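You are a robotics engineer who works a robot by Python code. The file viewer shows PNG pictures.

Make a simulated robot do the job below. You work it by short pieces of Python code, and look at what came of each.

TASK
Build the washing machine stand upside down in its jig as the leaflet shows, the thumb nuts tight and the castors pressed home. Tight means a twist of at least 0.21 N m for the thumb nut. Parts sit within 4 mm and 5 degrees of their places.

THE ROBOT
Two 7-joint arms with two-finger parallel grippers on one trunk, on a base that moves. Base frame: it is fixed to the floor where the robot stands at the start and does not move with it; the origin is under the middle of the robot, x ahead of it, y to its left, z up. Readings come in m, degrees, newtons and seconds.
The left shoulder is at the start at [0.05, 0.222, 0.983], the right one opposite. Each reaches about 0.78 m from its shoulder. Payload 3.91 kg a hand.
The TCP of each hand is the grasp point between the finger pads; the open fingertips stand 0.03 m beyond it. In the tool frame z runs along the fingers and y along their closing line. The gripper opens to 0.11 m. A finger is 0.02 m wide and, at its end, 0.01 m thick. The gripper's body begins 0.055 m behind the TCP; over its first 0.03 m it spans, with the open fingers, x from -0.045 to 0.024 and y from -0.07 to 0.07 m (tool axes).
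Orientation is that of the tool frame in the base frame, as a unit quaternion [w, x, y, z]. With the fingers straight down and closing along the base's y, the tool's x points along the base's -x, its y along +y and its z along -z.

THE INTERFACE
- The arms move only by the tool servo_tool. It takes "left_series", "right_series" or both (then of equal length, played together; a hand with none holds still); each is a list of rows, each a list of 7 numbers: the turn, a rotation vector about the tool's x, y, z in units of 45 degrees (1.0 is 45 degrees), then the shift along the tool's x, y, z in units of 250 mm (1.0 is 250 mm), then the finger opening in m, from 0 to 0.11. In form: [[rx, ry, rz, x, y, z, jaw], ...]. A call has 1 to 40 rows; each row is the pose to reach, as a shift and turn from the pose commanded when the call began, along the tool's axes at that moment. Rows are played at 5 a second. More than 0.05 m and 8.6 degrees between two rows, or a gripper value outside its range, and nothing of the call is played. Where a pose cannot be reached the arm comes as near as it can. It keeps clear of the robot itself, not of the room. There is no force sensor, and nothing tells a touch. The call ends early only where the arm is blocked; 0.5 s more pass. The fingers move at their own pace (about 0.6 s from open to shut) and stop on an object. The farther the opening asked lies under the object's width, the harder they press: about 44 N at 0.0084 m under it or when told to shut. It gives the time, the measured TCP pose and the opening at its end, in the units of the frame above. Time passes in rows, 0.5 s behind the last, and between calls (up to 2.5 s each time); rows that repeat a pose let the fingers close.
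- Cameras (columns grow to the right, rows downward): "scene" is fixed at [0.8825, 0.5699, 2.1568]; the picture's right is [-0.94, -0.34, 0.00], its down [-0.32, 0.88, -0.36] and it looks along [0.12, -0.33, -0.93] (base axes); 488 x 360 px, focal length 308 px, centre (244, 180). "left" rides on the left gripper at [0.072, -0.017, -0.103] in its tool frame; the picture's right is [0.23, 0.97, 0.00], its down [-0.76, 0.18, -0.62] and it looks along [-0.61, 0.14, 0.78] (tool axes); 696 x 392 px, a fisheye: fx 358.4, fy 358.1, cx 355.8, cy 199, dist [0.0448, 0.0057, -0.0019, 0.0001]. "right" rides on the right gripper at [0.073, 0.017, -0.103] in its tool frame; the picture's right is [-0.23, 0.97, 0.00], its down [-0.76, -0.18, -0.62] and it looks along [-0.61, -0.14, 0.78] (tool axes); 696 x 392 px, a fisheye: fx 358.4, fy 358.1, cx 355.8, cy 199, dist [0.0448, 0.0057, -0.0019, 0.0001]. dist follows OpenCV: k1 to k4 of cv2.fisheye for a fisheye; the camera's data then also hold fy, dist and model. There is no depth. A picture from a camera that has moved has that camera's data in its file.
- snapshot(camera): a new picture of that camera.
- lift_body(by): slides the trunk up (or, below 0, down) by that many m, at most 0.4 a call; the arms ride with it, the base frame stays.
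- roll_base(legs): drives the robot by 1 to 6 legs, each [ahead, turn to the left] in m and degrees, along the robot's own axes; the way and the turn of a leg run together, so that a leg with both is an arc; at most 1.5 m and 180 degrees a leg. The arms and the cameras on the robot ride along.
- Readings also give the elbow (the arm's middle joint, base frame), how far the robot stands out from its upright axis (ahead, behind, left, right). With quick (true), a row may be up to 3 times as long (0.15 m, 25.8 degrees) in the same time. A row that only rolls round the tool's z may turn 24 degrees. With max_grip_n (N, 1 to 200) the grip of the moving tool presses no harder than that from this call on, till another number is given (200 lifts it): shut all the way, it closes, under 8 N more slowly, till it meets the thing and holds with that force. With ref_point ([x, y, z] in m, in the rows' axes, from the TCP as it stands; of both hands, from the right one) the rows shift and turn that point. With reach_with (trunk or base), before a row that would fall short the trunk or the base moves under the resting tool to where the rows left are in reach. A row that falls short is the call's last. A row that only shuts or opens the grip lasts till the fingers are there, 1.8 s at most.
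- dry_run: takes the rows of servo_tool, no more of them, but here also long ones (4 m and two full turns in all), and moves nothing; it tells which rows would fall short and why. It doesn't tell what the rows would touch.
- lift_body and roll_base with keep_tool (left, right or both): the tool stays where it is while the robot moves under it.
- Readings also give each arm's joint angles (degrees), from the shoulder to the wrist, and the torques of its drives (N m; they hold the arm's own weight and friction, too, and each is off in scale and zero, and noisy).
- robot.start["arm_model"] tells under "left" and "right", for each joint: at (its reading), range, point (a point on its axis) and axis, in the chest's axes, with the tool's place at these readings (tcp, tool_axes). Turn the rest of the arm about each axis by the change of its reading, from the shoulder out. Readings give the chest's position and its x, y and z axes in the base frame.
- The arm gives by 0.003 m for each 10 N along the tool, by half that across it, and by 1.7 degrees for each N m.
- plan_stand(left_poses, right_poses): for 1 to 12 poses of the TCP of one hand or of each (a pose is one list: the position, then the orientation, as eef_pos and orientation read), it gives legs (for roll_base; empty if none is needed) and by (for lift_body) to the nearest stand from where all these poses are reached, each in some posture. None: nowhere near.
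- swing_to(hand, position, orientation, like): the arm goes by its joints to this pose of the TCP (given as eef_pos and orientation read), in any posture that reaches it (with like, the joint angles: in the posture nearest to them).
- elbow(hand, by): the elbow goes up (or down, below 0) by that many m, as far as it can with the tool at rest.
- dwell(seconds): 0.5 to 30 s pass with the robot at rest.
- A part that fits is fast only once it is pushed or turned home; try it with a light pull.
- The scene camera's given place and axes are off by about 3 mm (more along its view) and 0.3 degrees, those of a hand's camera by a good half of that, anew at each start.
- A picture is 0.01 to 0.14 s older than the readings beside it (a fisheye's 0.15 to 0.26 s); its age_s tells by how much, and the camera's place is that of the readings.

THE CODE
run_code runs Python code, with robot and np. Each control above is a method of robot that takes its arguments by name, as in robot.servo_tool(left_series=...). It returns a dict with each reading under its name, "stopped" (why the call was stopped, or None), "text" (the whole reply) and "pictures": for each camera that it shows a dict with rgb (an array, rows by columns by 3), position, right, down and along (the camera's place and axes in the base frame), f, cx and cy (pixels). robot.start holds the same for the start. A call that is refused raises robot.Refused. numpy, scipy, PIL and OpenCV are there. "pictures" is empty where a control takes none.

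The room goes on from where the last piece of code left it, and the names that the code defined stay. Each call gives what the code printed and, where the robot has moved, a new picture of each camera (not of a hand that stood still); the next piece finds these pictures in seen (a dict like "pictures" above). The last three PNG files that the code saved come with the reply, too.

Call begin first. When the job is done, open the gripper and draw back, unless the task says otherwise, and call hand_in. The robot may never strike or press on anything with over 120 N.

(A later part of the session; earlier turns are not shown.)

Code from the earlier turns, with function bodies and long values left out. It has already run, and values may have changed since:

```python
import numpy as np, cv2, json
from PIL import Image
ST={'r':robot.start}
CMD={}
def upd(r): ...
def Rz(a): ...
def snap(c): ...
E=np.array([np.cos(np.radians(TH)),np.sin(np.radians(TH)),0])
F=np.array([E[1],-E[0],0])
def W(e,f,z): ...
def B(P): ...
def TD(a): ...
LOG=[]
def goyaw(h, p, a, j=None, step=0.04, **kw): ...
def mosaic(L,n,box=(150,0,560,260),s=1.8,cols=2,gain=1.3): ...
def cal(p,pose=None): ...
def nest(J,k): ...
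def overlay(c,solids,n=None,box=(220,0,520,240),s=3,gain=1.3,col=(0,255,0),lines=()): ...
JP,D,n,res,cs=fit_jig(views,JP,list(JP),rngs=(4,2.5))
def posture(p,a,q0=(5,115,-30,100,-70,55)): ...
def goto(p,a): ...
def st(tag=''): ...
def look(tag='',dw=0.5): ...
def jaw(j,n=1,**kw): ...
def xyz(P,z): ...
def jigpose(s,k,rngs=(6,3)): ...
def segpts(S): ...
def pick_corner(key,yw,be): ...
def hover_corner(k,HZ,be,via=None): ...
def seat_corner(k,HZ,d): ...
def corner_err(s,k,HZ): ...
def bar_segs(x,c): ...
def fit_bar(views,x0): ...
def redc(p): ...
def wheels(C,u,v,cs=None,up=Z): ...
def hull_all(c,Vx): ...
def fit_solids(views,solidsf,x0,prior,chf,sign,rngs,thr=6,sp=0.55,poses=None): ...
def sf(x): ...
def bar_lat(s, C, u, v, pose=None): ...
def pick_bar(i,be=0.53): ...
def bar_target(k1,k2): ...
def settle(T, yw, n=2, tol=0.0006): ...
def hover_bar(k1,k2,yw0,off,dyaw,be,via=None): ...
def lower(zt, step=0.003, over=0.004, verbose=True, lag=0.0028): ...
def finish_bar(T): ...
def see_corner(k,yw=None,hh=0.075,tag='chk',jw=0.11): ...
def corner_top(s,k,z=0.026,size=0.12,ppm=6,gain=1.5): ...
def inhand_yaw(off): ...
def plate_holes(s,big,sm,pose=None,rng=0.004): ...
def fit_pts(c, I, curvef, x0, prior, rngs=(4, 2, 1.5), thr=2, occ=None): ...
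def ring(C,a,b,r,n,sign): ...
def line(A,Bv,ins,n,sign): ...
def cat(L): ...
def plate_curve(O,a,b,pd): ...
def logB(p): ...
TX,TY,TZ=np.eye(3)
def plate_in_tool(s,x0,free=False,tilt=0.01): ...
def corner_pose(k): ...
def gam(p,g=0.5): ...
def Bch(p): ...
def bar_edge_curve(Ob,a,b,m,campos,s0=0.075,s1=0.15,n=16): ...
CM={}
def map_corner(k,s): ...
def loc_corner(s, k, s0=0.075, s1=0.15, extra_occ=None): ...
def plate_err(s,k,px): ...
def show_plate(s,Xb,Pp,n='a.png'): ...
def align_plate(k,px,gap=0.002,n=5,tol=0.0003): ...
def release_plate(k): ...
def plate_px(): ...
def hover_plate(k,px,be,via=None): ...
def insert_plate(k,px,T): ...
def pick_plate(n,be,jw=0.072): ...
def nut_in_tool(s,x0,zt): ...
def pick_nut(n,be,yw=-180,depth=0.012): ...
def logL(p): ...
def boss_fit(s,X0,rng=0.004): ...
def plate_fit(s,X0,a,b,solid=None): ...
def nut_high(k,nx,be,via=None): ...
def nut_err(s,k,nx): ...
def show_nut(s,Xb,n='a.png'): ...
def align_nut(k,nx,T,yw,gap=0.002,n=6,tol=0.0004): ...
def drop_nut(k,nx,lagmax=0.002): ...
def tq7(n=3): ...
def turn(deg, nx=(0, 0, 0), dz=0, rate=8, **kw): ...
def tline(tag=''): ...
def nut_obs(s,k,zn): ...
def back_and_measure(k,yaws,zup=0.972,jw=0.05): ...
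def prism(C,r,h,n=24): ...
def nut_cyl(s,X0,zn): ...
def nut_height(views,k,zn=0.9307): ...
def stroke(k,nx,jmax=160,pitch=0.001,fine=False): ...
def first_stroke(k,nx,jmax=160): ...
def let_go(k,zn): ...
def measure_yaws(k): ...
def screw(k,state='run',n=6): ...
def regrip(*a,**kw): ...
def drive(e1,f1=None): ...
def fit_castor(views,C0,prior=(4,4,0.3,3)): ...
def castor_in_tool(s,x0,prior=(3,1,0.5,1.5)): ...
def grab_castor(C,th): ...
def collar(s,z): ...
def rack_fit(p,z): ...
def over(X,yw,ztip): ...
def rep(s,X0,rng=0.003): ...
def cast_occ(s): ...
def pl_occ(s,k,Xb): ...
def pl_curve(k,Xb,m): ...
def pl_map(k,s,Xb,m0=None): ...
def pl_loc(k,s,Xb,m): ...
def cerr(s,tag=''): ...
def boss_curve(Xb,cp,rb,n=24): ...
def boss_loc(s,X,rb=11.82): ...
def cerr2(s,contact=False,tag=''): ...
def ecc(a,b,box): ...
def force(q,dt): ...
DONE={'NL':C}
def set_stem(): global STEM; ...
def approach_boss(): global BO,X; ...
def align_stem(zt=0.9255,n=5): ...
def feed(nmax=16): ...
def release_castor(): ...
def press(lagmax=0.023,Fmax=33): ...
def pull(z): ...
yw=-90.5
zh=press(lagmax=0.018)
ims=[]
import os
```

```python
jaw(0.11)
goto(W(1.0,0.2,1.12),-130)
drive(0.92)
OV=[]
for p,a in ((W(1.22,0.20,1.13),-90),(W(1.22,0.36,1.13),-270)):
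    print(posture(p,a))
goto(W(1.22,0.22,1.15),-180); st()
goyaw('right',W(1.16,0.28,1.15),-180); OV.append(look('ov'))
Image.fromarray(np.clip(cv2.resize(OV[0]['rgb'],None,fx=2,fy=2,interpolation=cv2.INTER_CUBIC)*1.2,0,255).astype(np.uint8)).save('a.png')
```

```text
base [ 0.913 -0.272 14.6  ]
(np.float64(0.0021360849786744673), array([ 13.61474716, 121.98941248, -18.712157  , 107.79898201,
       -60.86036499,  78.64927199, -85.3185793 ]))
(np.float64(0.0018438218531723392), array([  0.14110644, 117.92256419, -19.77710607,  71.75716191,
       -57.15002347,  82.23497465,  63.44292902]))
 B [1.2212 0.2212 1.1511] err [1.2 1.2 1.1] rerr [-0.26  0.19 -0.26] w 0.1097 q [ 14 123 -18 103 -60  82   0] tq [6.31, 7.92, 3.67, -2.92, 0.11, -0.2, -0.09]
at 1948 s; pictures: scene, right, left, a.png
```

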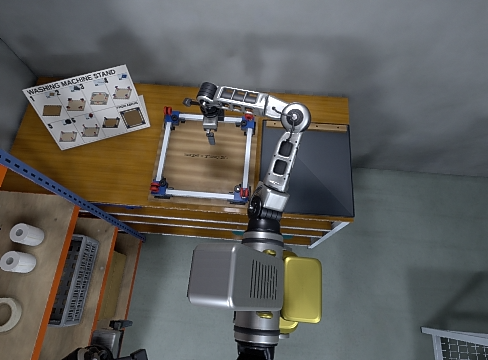

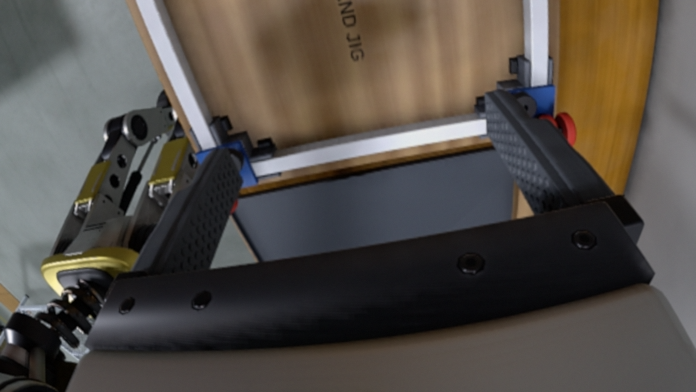

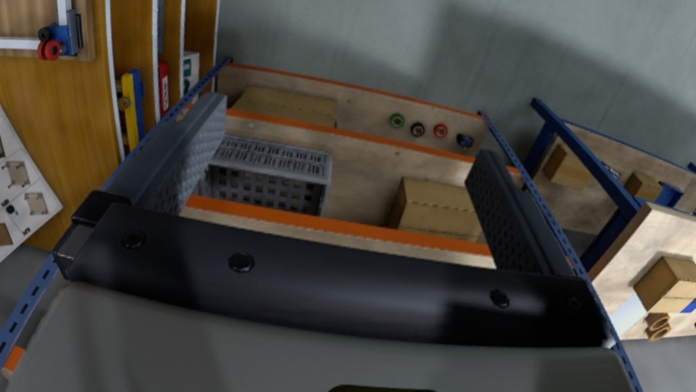

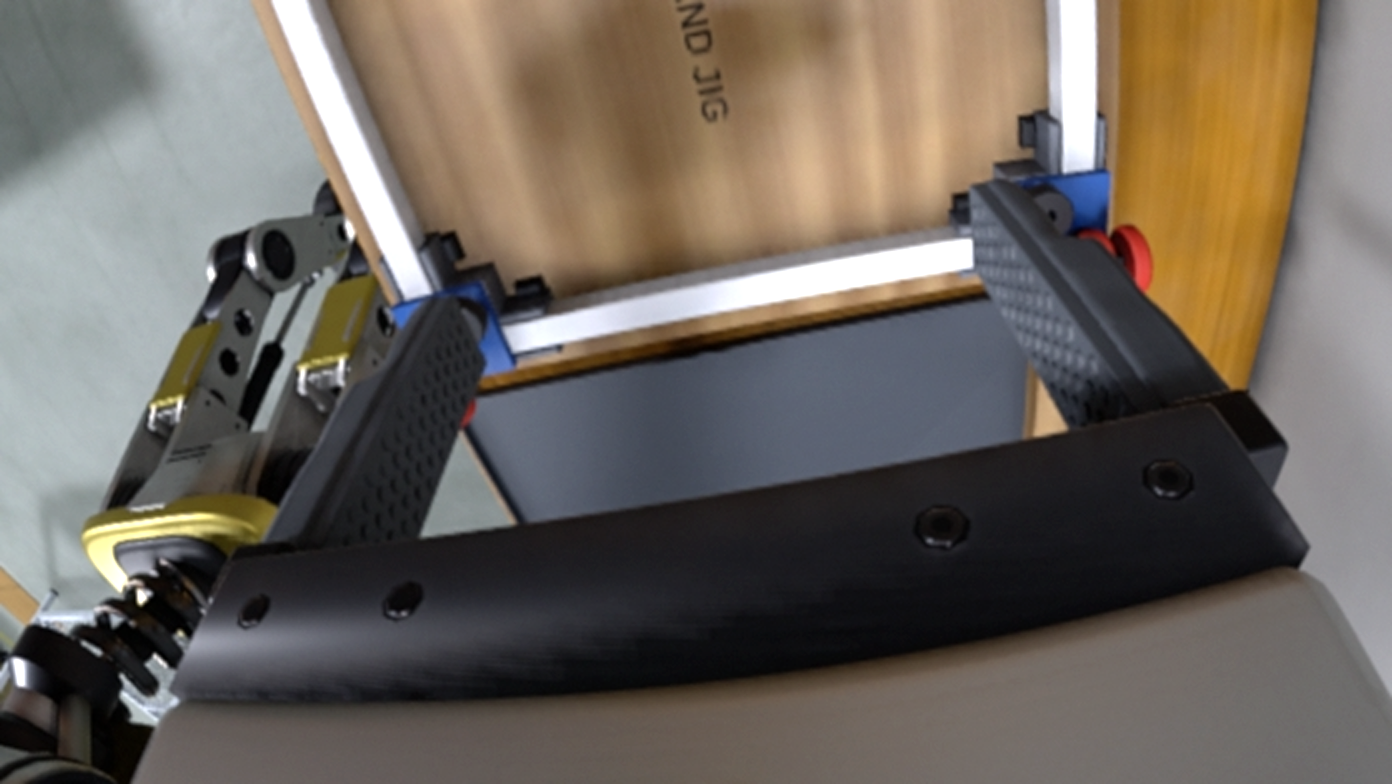

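```python
print(sorted(set(s['tag'] for s in LOG))[:80])
FV={}
def inside_view(kk,a):
    O=nest(JP,kk)[0]; u=-TD(a)@TX
    p=xyz(O-u*0.055,1.02)
    err,q=posture(p,a); print(kk,round(err,2),np.round(q))
    goto(xyz(p,1.08),a); goyaw('right',p,a,step=0.03); FV[kk]=look('fin'+kk); goyaw('right',xyz(p,1.08),a,step=0.03)
inside_view('FR',-225)
drive(0.75); inside_view('NR',-135)
goto(W(1.1,0.25,1.08),-135); drive(1.1)
inside_view('NL',-45); goto(W(1.33,0.28,1.08),-180); inside_view('FL',-315)
mosaic([gam(FV[kk],0.7) for kk in ('FL','FR','NL','NR')],'a.png',box=(240,60,500,250),s=2.8,gain=1,cols=2)
```

```text
['', 'C2', 'FL', 'FLdone', 'FR', 'FRdone', 'NL', 'NLdone', 'NR', 'NRdone', 'bars', 'c1', 'cFL', 'cFR', 'cNR', 'cast', 'cast1', 'chkFL', 'chkFR', 'chkNL', 'chkNR', 'nutFL', 'nutFR', 'nutNL', 'nutNR', 'nuthFL', 'nuthFR', 'nuthNL', 'nuthNR', 'nuthighFL', 'nuthighFR', 'nuthighNL', 'nuthighNR', 'ov', 'pickC1', 'pickb2', 'pickb3', 'pickb4', 'pickbar', 'picknut', 'pickplate', 'placeC1', 'placeFL', 'placeFR', 'placeNR', 'plateFL', 'plateFR', 'plateNL', 'plateNR', 'platedoneFL', 'platedoneFR', 'platedoneNL', 'platedoneNR', 'press', 'pull', 'rel', 'studNR', 'tight', 'tightFL', 'tightFR', 'tightNL', 'tray', 'turn']
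FR 0.0 [  0. 105. -50.  39. -40.  74. -21.]
base [ 0.749 -0.274 16.8  ]
NR 0.01 [-20. 117.   8. 130. -78.  64.  -1.]
base [ 1.104 -0.266 15.7  ]
NL 0.01 [ -5. 110.  -4. 139. -83.  69. -88.]
FL 7.77 [-66. 110.   0.  18. -23.  80.  70.]
Traceback (most recent call last):
  File "code134", line 11, in <module>
    inside_view('NL',-45); goto(W(1.33,0.28,1.08),-180); inside_view('FL',-315)
                                                         ~~~~~~~~~~~^^^^^^^^^^^
  File "code134", line 7, in inside_view
    goto(xyz(p,1.08),a); goyaw('right',p,a,step=0.03); FV[kk]=look('fin'+kk); goyaw('right',xyz(p,1.08),a,step=0.03)
    ~~~~^^^^^^^^^^^^^^^
  File "code37", line 12, in goto
    err,q=posture(p,a); assert err<1 and abs(q[6])<168,(err,q)
                               ^^^^^^^^^^^^^^^^^^^^^^^
AssertionError: (np.float64(8.102750080843068), array([-65.05159135, 112.50802344,   2.00315289,   8.15322628,
       -24.97486702,  90.31597205,  68.47855769]))
at 1974 s; pictures: scene, right, left
```

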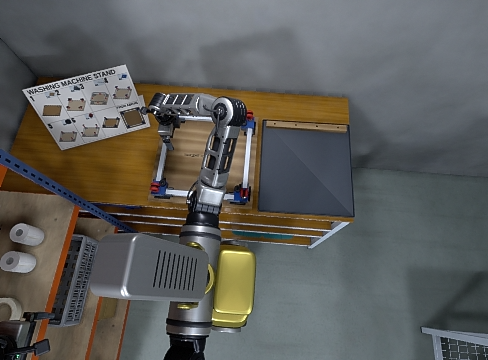

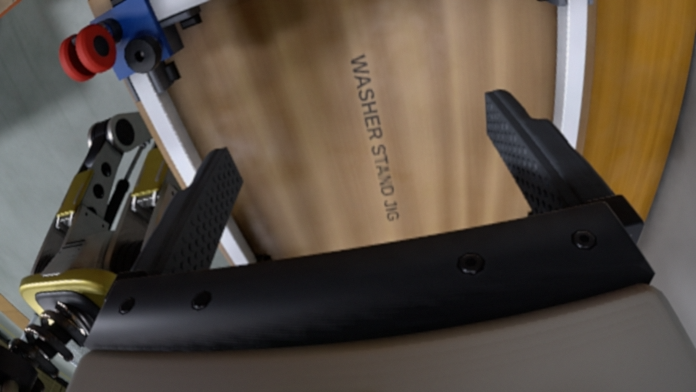

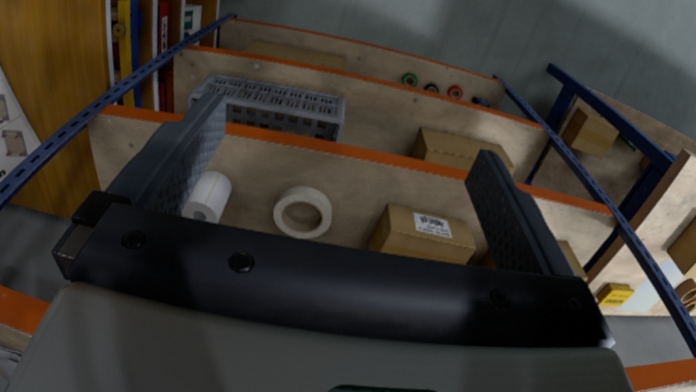

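```python
drive(1.2); inside_view('FL',-315)
mosaic([gam(FV[kk],0.7) for kk in ('FL','FR','NL','NR')],'a.png',box=(240,60,500,250),s=2.8,gain=1,cols=2)
```

```text
base [ 1.2   -0.268 17.2  ]
FL 0.0 [  0. 105. -55.  38. -35.  74.  68.]
at 1981 s; pictures: scene, right, left, a.png
```

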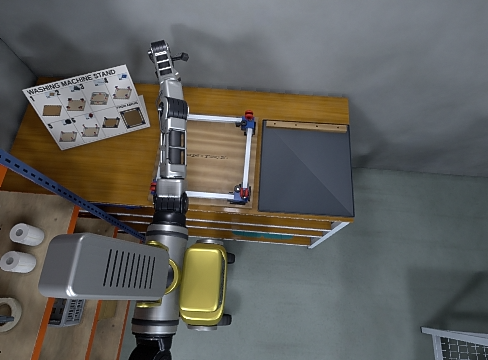

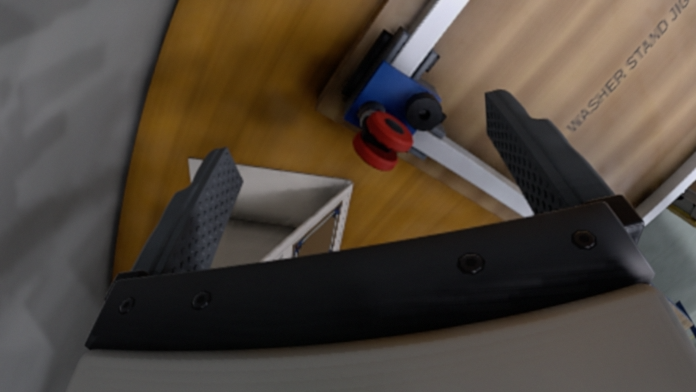

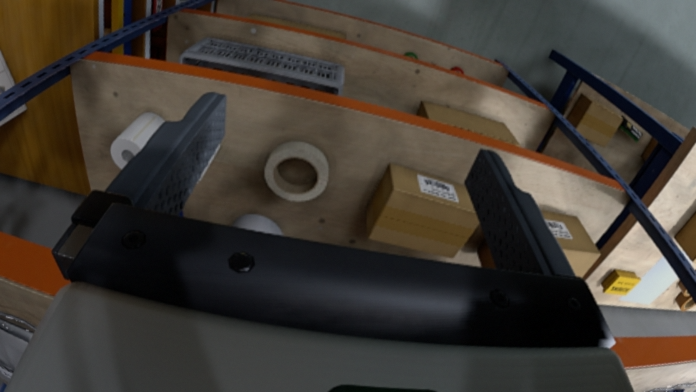

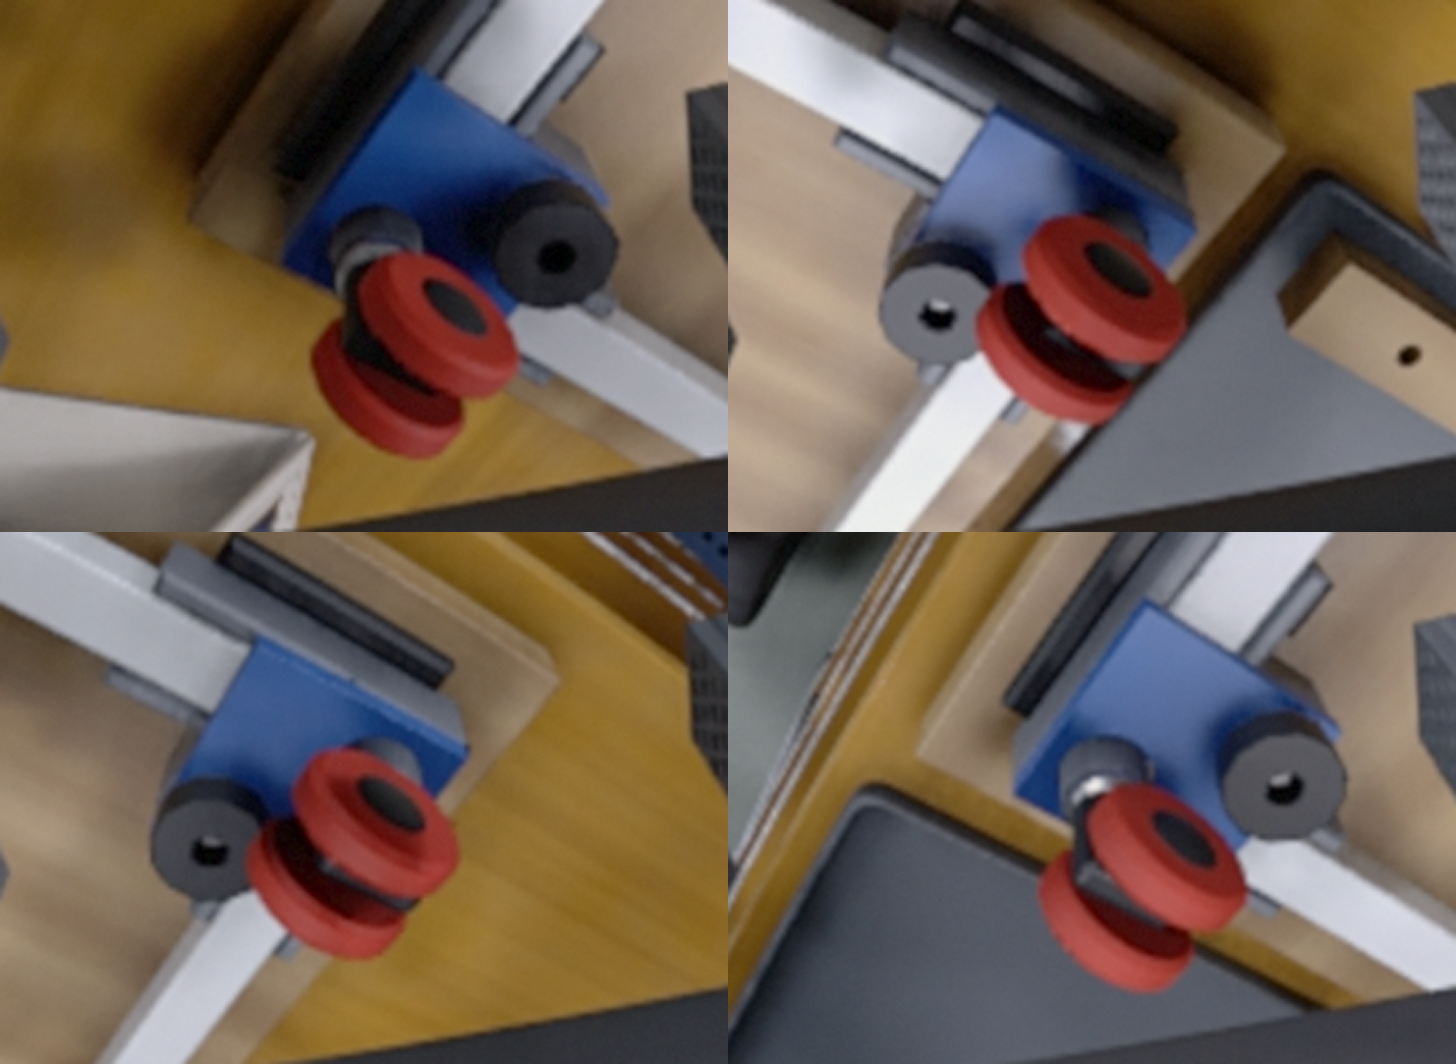

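```python
for kk,y_ in (('NL',-180.5),('FL',-270.5),('FR',-360.5),('NR',-90.5)):
    C0=DONE[kk]; Ry_=Rz(y_+180)
    f=lambda x: wheels(C0+W(*x[:3])/1000,Rz(x[3])@Ry_@E,Rz(x[3])@Ry_@F)
    x,n,res,cs=fit_solids([FV[kk]],f,[0,0,0,0],np.array([1,1,3,3.]),redc,-1,(7,3,2)); print(kk,x.round(2),n,round(res,2))
goyaw('right',W(1.33,0.38,1.12),-270,step=0.03)
goto(W(1.35,0.25,1.14),-180)
drive(0.68)
st(); upd(robot.dwell(seconds=2.0))
sc=snap('scene'); a0=robot.start['pictures']['scene']['rgb']; a1=sc['rgb']
Image.fromarray(np.vstack([cv2.resize(a[50:250,0:380],None,fx=3.2,fy=3.2,interpolation=cv2.INTER_CUBIC) for a in (a0,a1)])).save('a.png')
print(ST['r']['right_width'],ST['r']['left_width'])
```

```text
NL [-0.65 -0.67  0.44  0.3 ] [34] 0.15
FL [-1.02  0.26  0.3   0.52] [36] 0.15
FR [ 1.12  0.77  2.65 -0.02] [36] 0.33
NR [ 0.26 -0.51  0.77  0.39] [36] 0.18
base [ 0.658 -0.276 15.1  ]
 B [0.7893 0.2472 1.1406] err [-0.5 -0.2  0.1] rerr [ 0.06 -0.02 -0.06] w 0.1097 q [ 54 142 -58 118 -62  84 -16] tq [-2.08, 3.98, 3.77, -2.46, 0.15, -0.1, -0.06]
0.1097 0.1101
at 1991 s; pictures: scene, right, left, a.png
```

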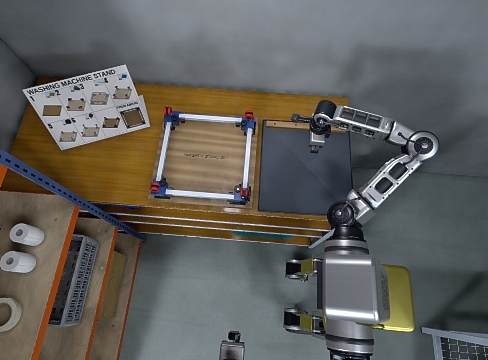

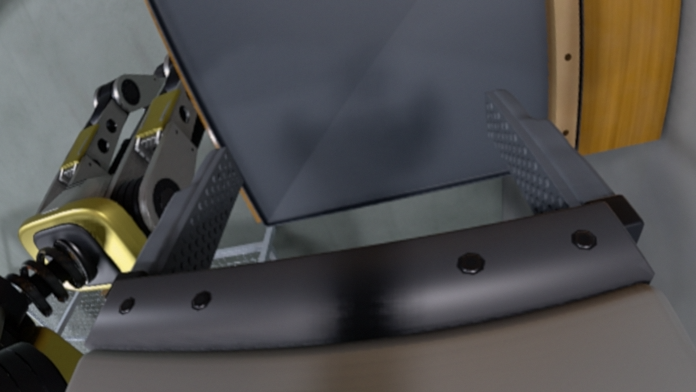

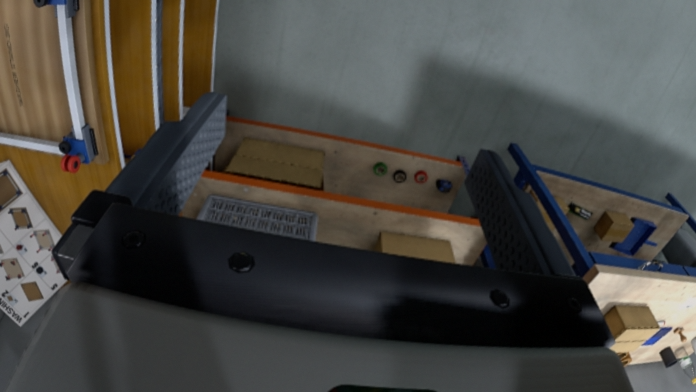

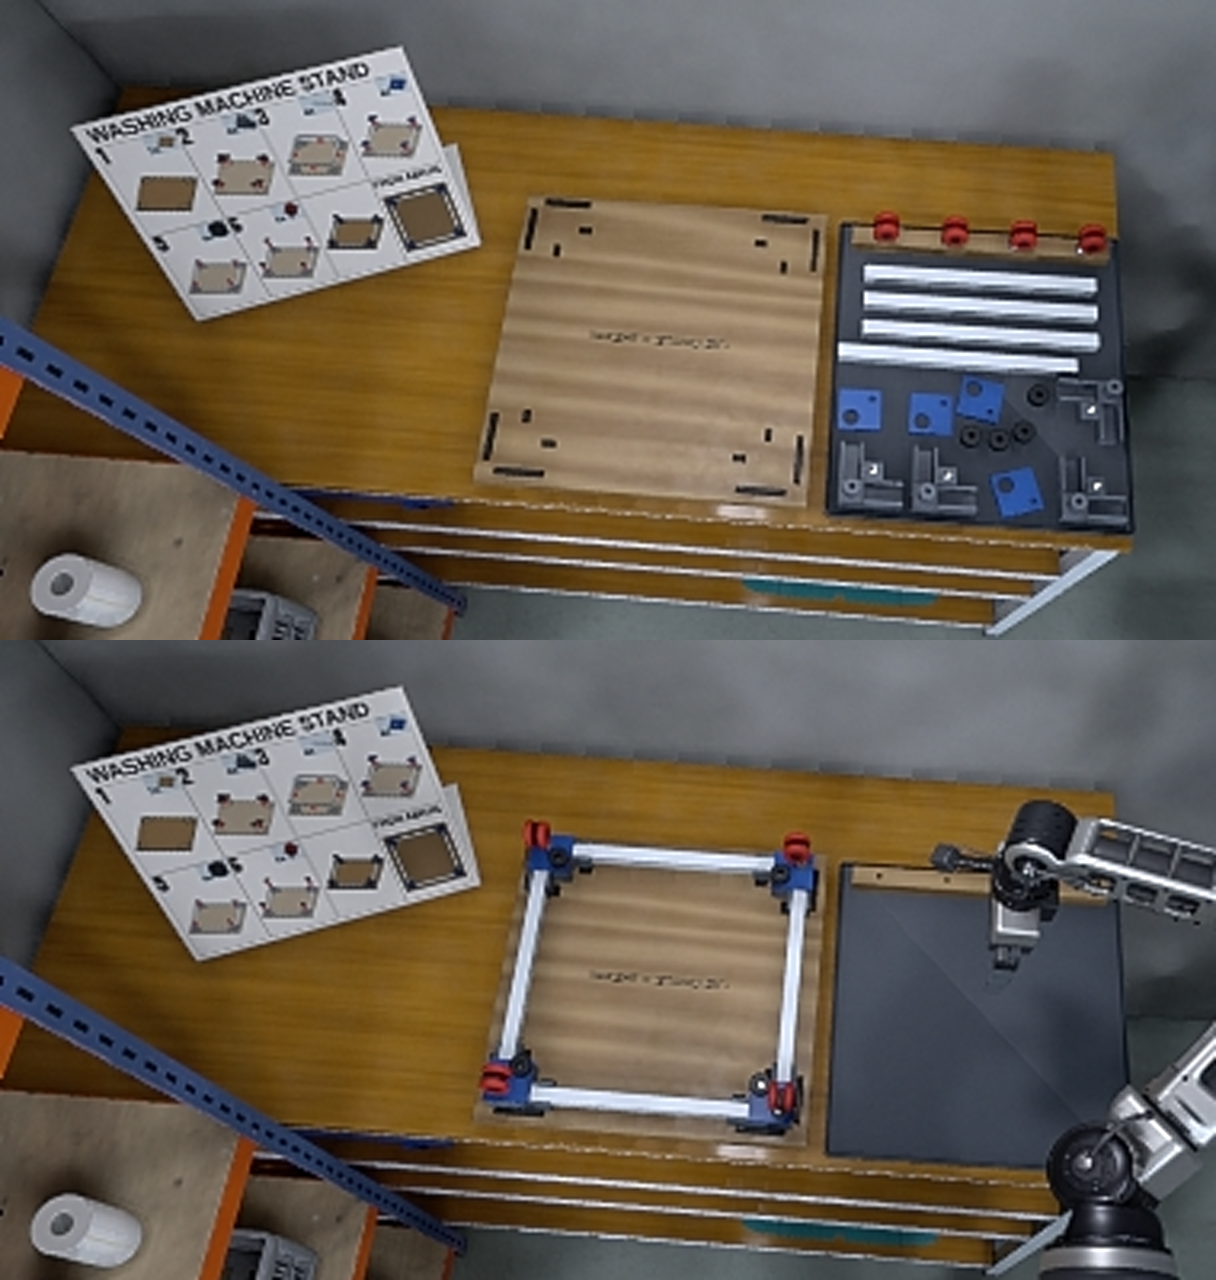

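```python
goto(W(0.85,0.38,1.09),-200); drive(0.85)
kk='FR'; O=nest(JP,kk)[0]; VV=[]
goto(W(1.02,0.42,1.08),-280); goyaw('right',xyz(O,1.06),-360.5)
for a,z,off in ((-360.5,1.02,0.0),(-360.5,1.005,0.03),(-315,1.02,0.02),(-270,1.02,0.02),(-200,1.02,0.02)):
    u=-TD(a)@TX; goyaw('right',xyz(O-u*off,1.03),a,step=0.03); goyaw('right',xyz(O-u*off,z+0.005),a,step=0.02); VV.append(look('FRchk'))
C0=DONE[kk]; Ry_=Rz(-360.5+180)
f=lambda x: wheels(C0+W(*x[:3])/1000,Rz(x[3])@Ry_@E,Rz(x[3])@Ry_@F)
x,n,res,cs=fit_solids(VV,f,[0,0,0,0],np.array([3,3,3,3.]),redc,-1,(7,3,2)); print(kk,x.round(2),n,round(res,2),B(C0+W(*x[:3])/1000).round(4))
ims=[overlay(c,f(x),box=(260,10,480,220),s=2.2,gain=1.4) for c in cs]; ims.append(ims[0]*0)
Image.fromarray(np.vstack([np.hstack(ims[:3]),np.hstack(ims[3:])])).save('a.png')
goyaw('right',xyz(CMD['right'][0],1.09),-200,step=0.03)
```

```text
base [ 0.852 -0.268 14.5  ]
FR [ 0.31 -0.02  0.82  0.15] [47, 50, 42, 35, 45] 0.31 [1.0353 0.4656 0.949 ]
at 2016 s; pictures: scene, right, left, a.png
```

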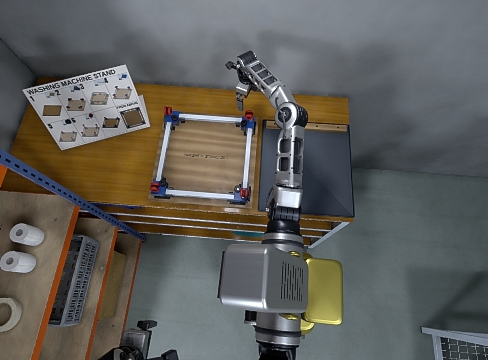

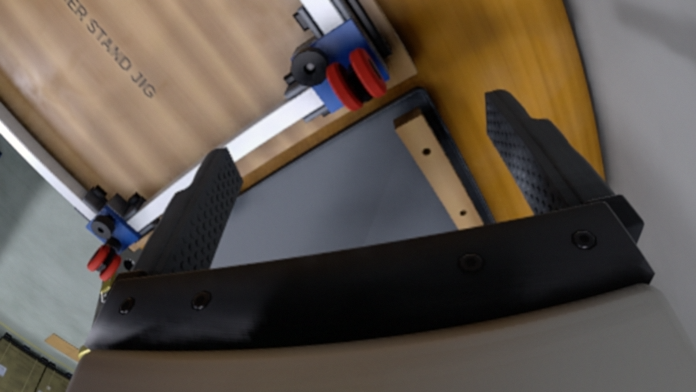

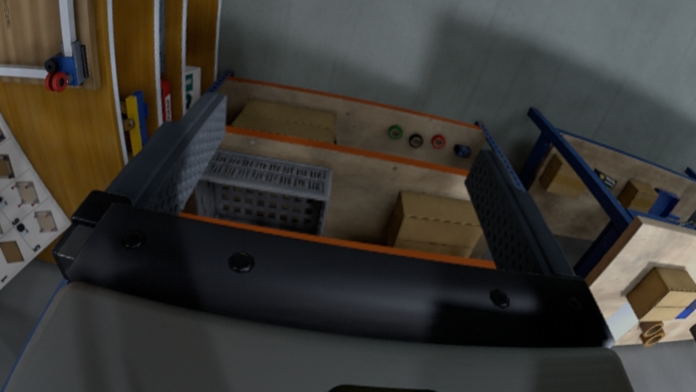

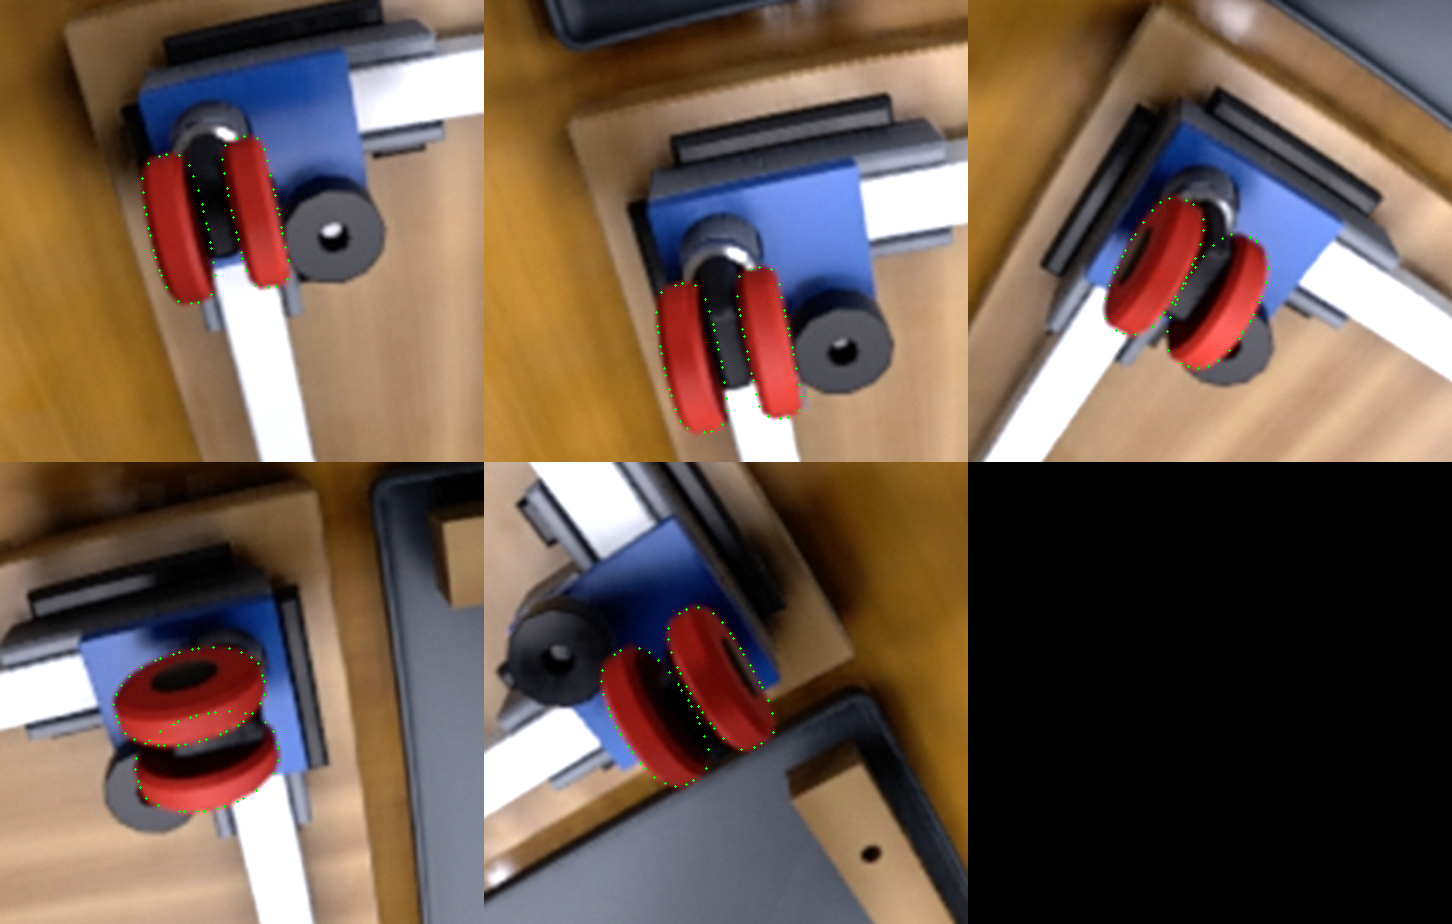

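```python
goto(W(0.98,0.27,1.14),-180)
drive(0.68)
upd(robot.dwell(seconds=2.0)); st(); print(ST['r']['right_width'],ST['r']['left_width'])
```

```text
base [ 0.679 -0.278 14.9  ]
 B [0.8081 0.2653 1.1398] err [-0.1 -0.2 -0.4] rerr [-0.02 -0.04  0.03] w 0.1097 q [ 50 142 -59 115 -61  82 -23] tq [-1.87, 4.41, 3.76, -2.82, 0.1, -0.07, -0.09]
0.1097 0.1101
at 2023 s; pictures: scene, right, left
```

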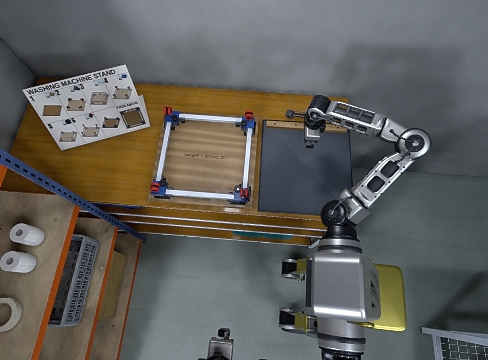

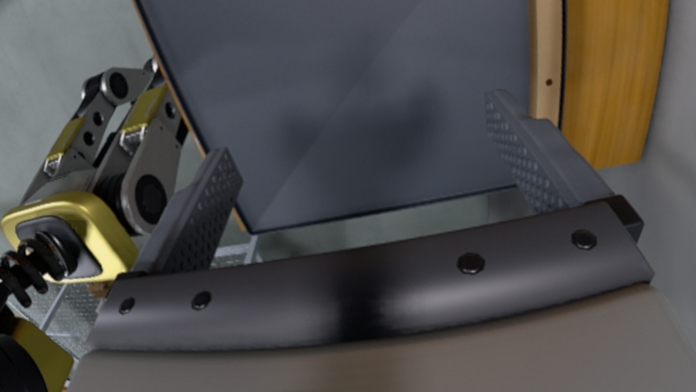

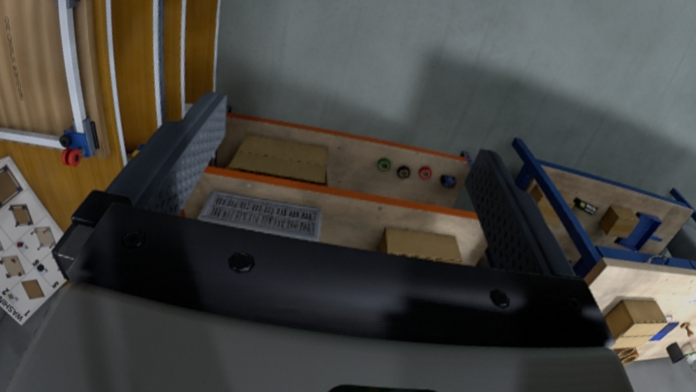

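Request:
hand_in()

```text
Handed in.
```

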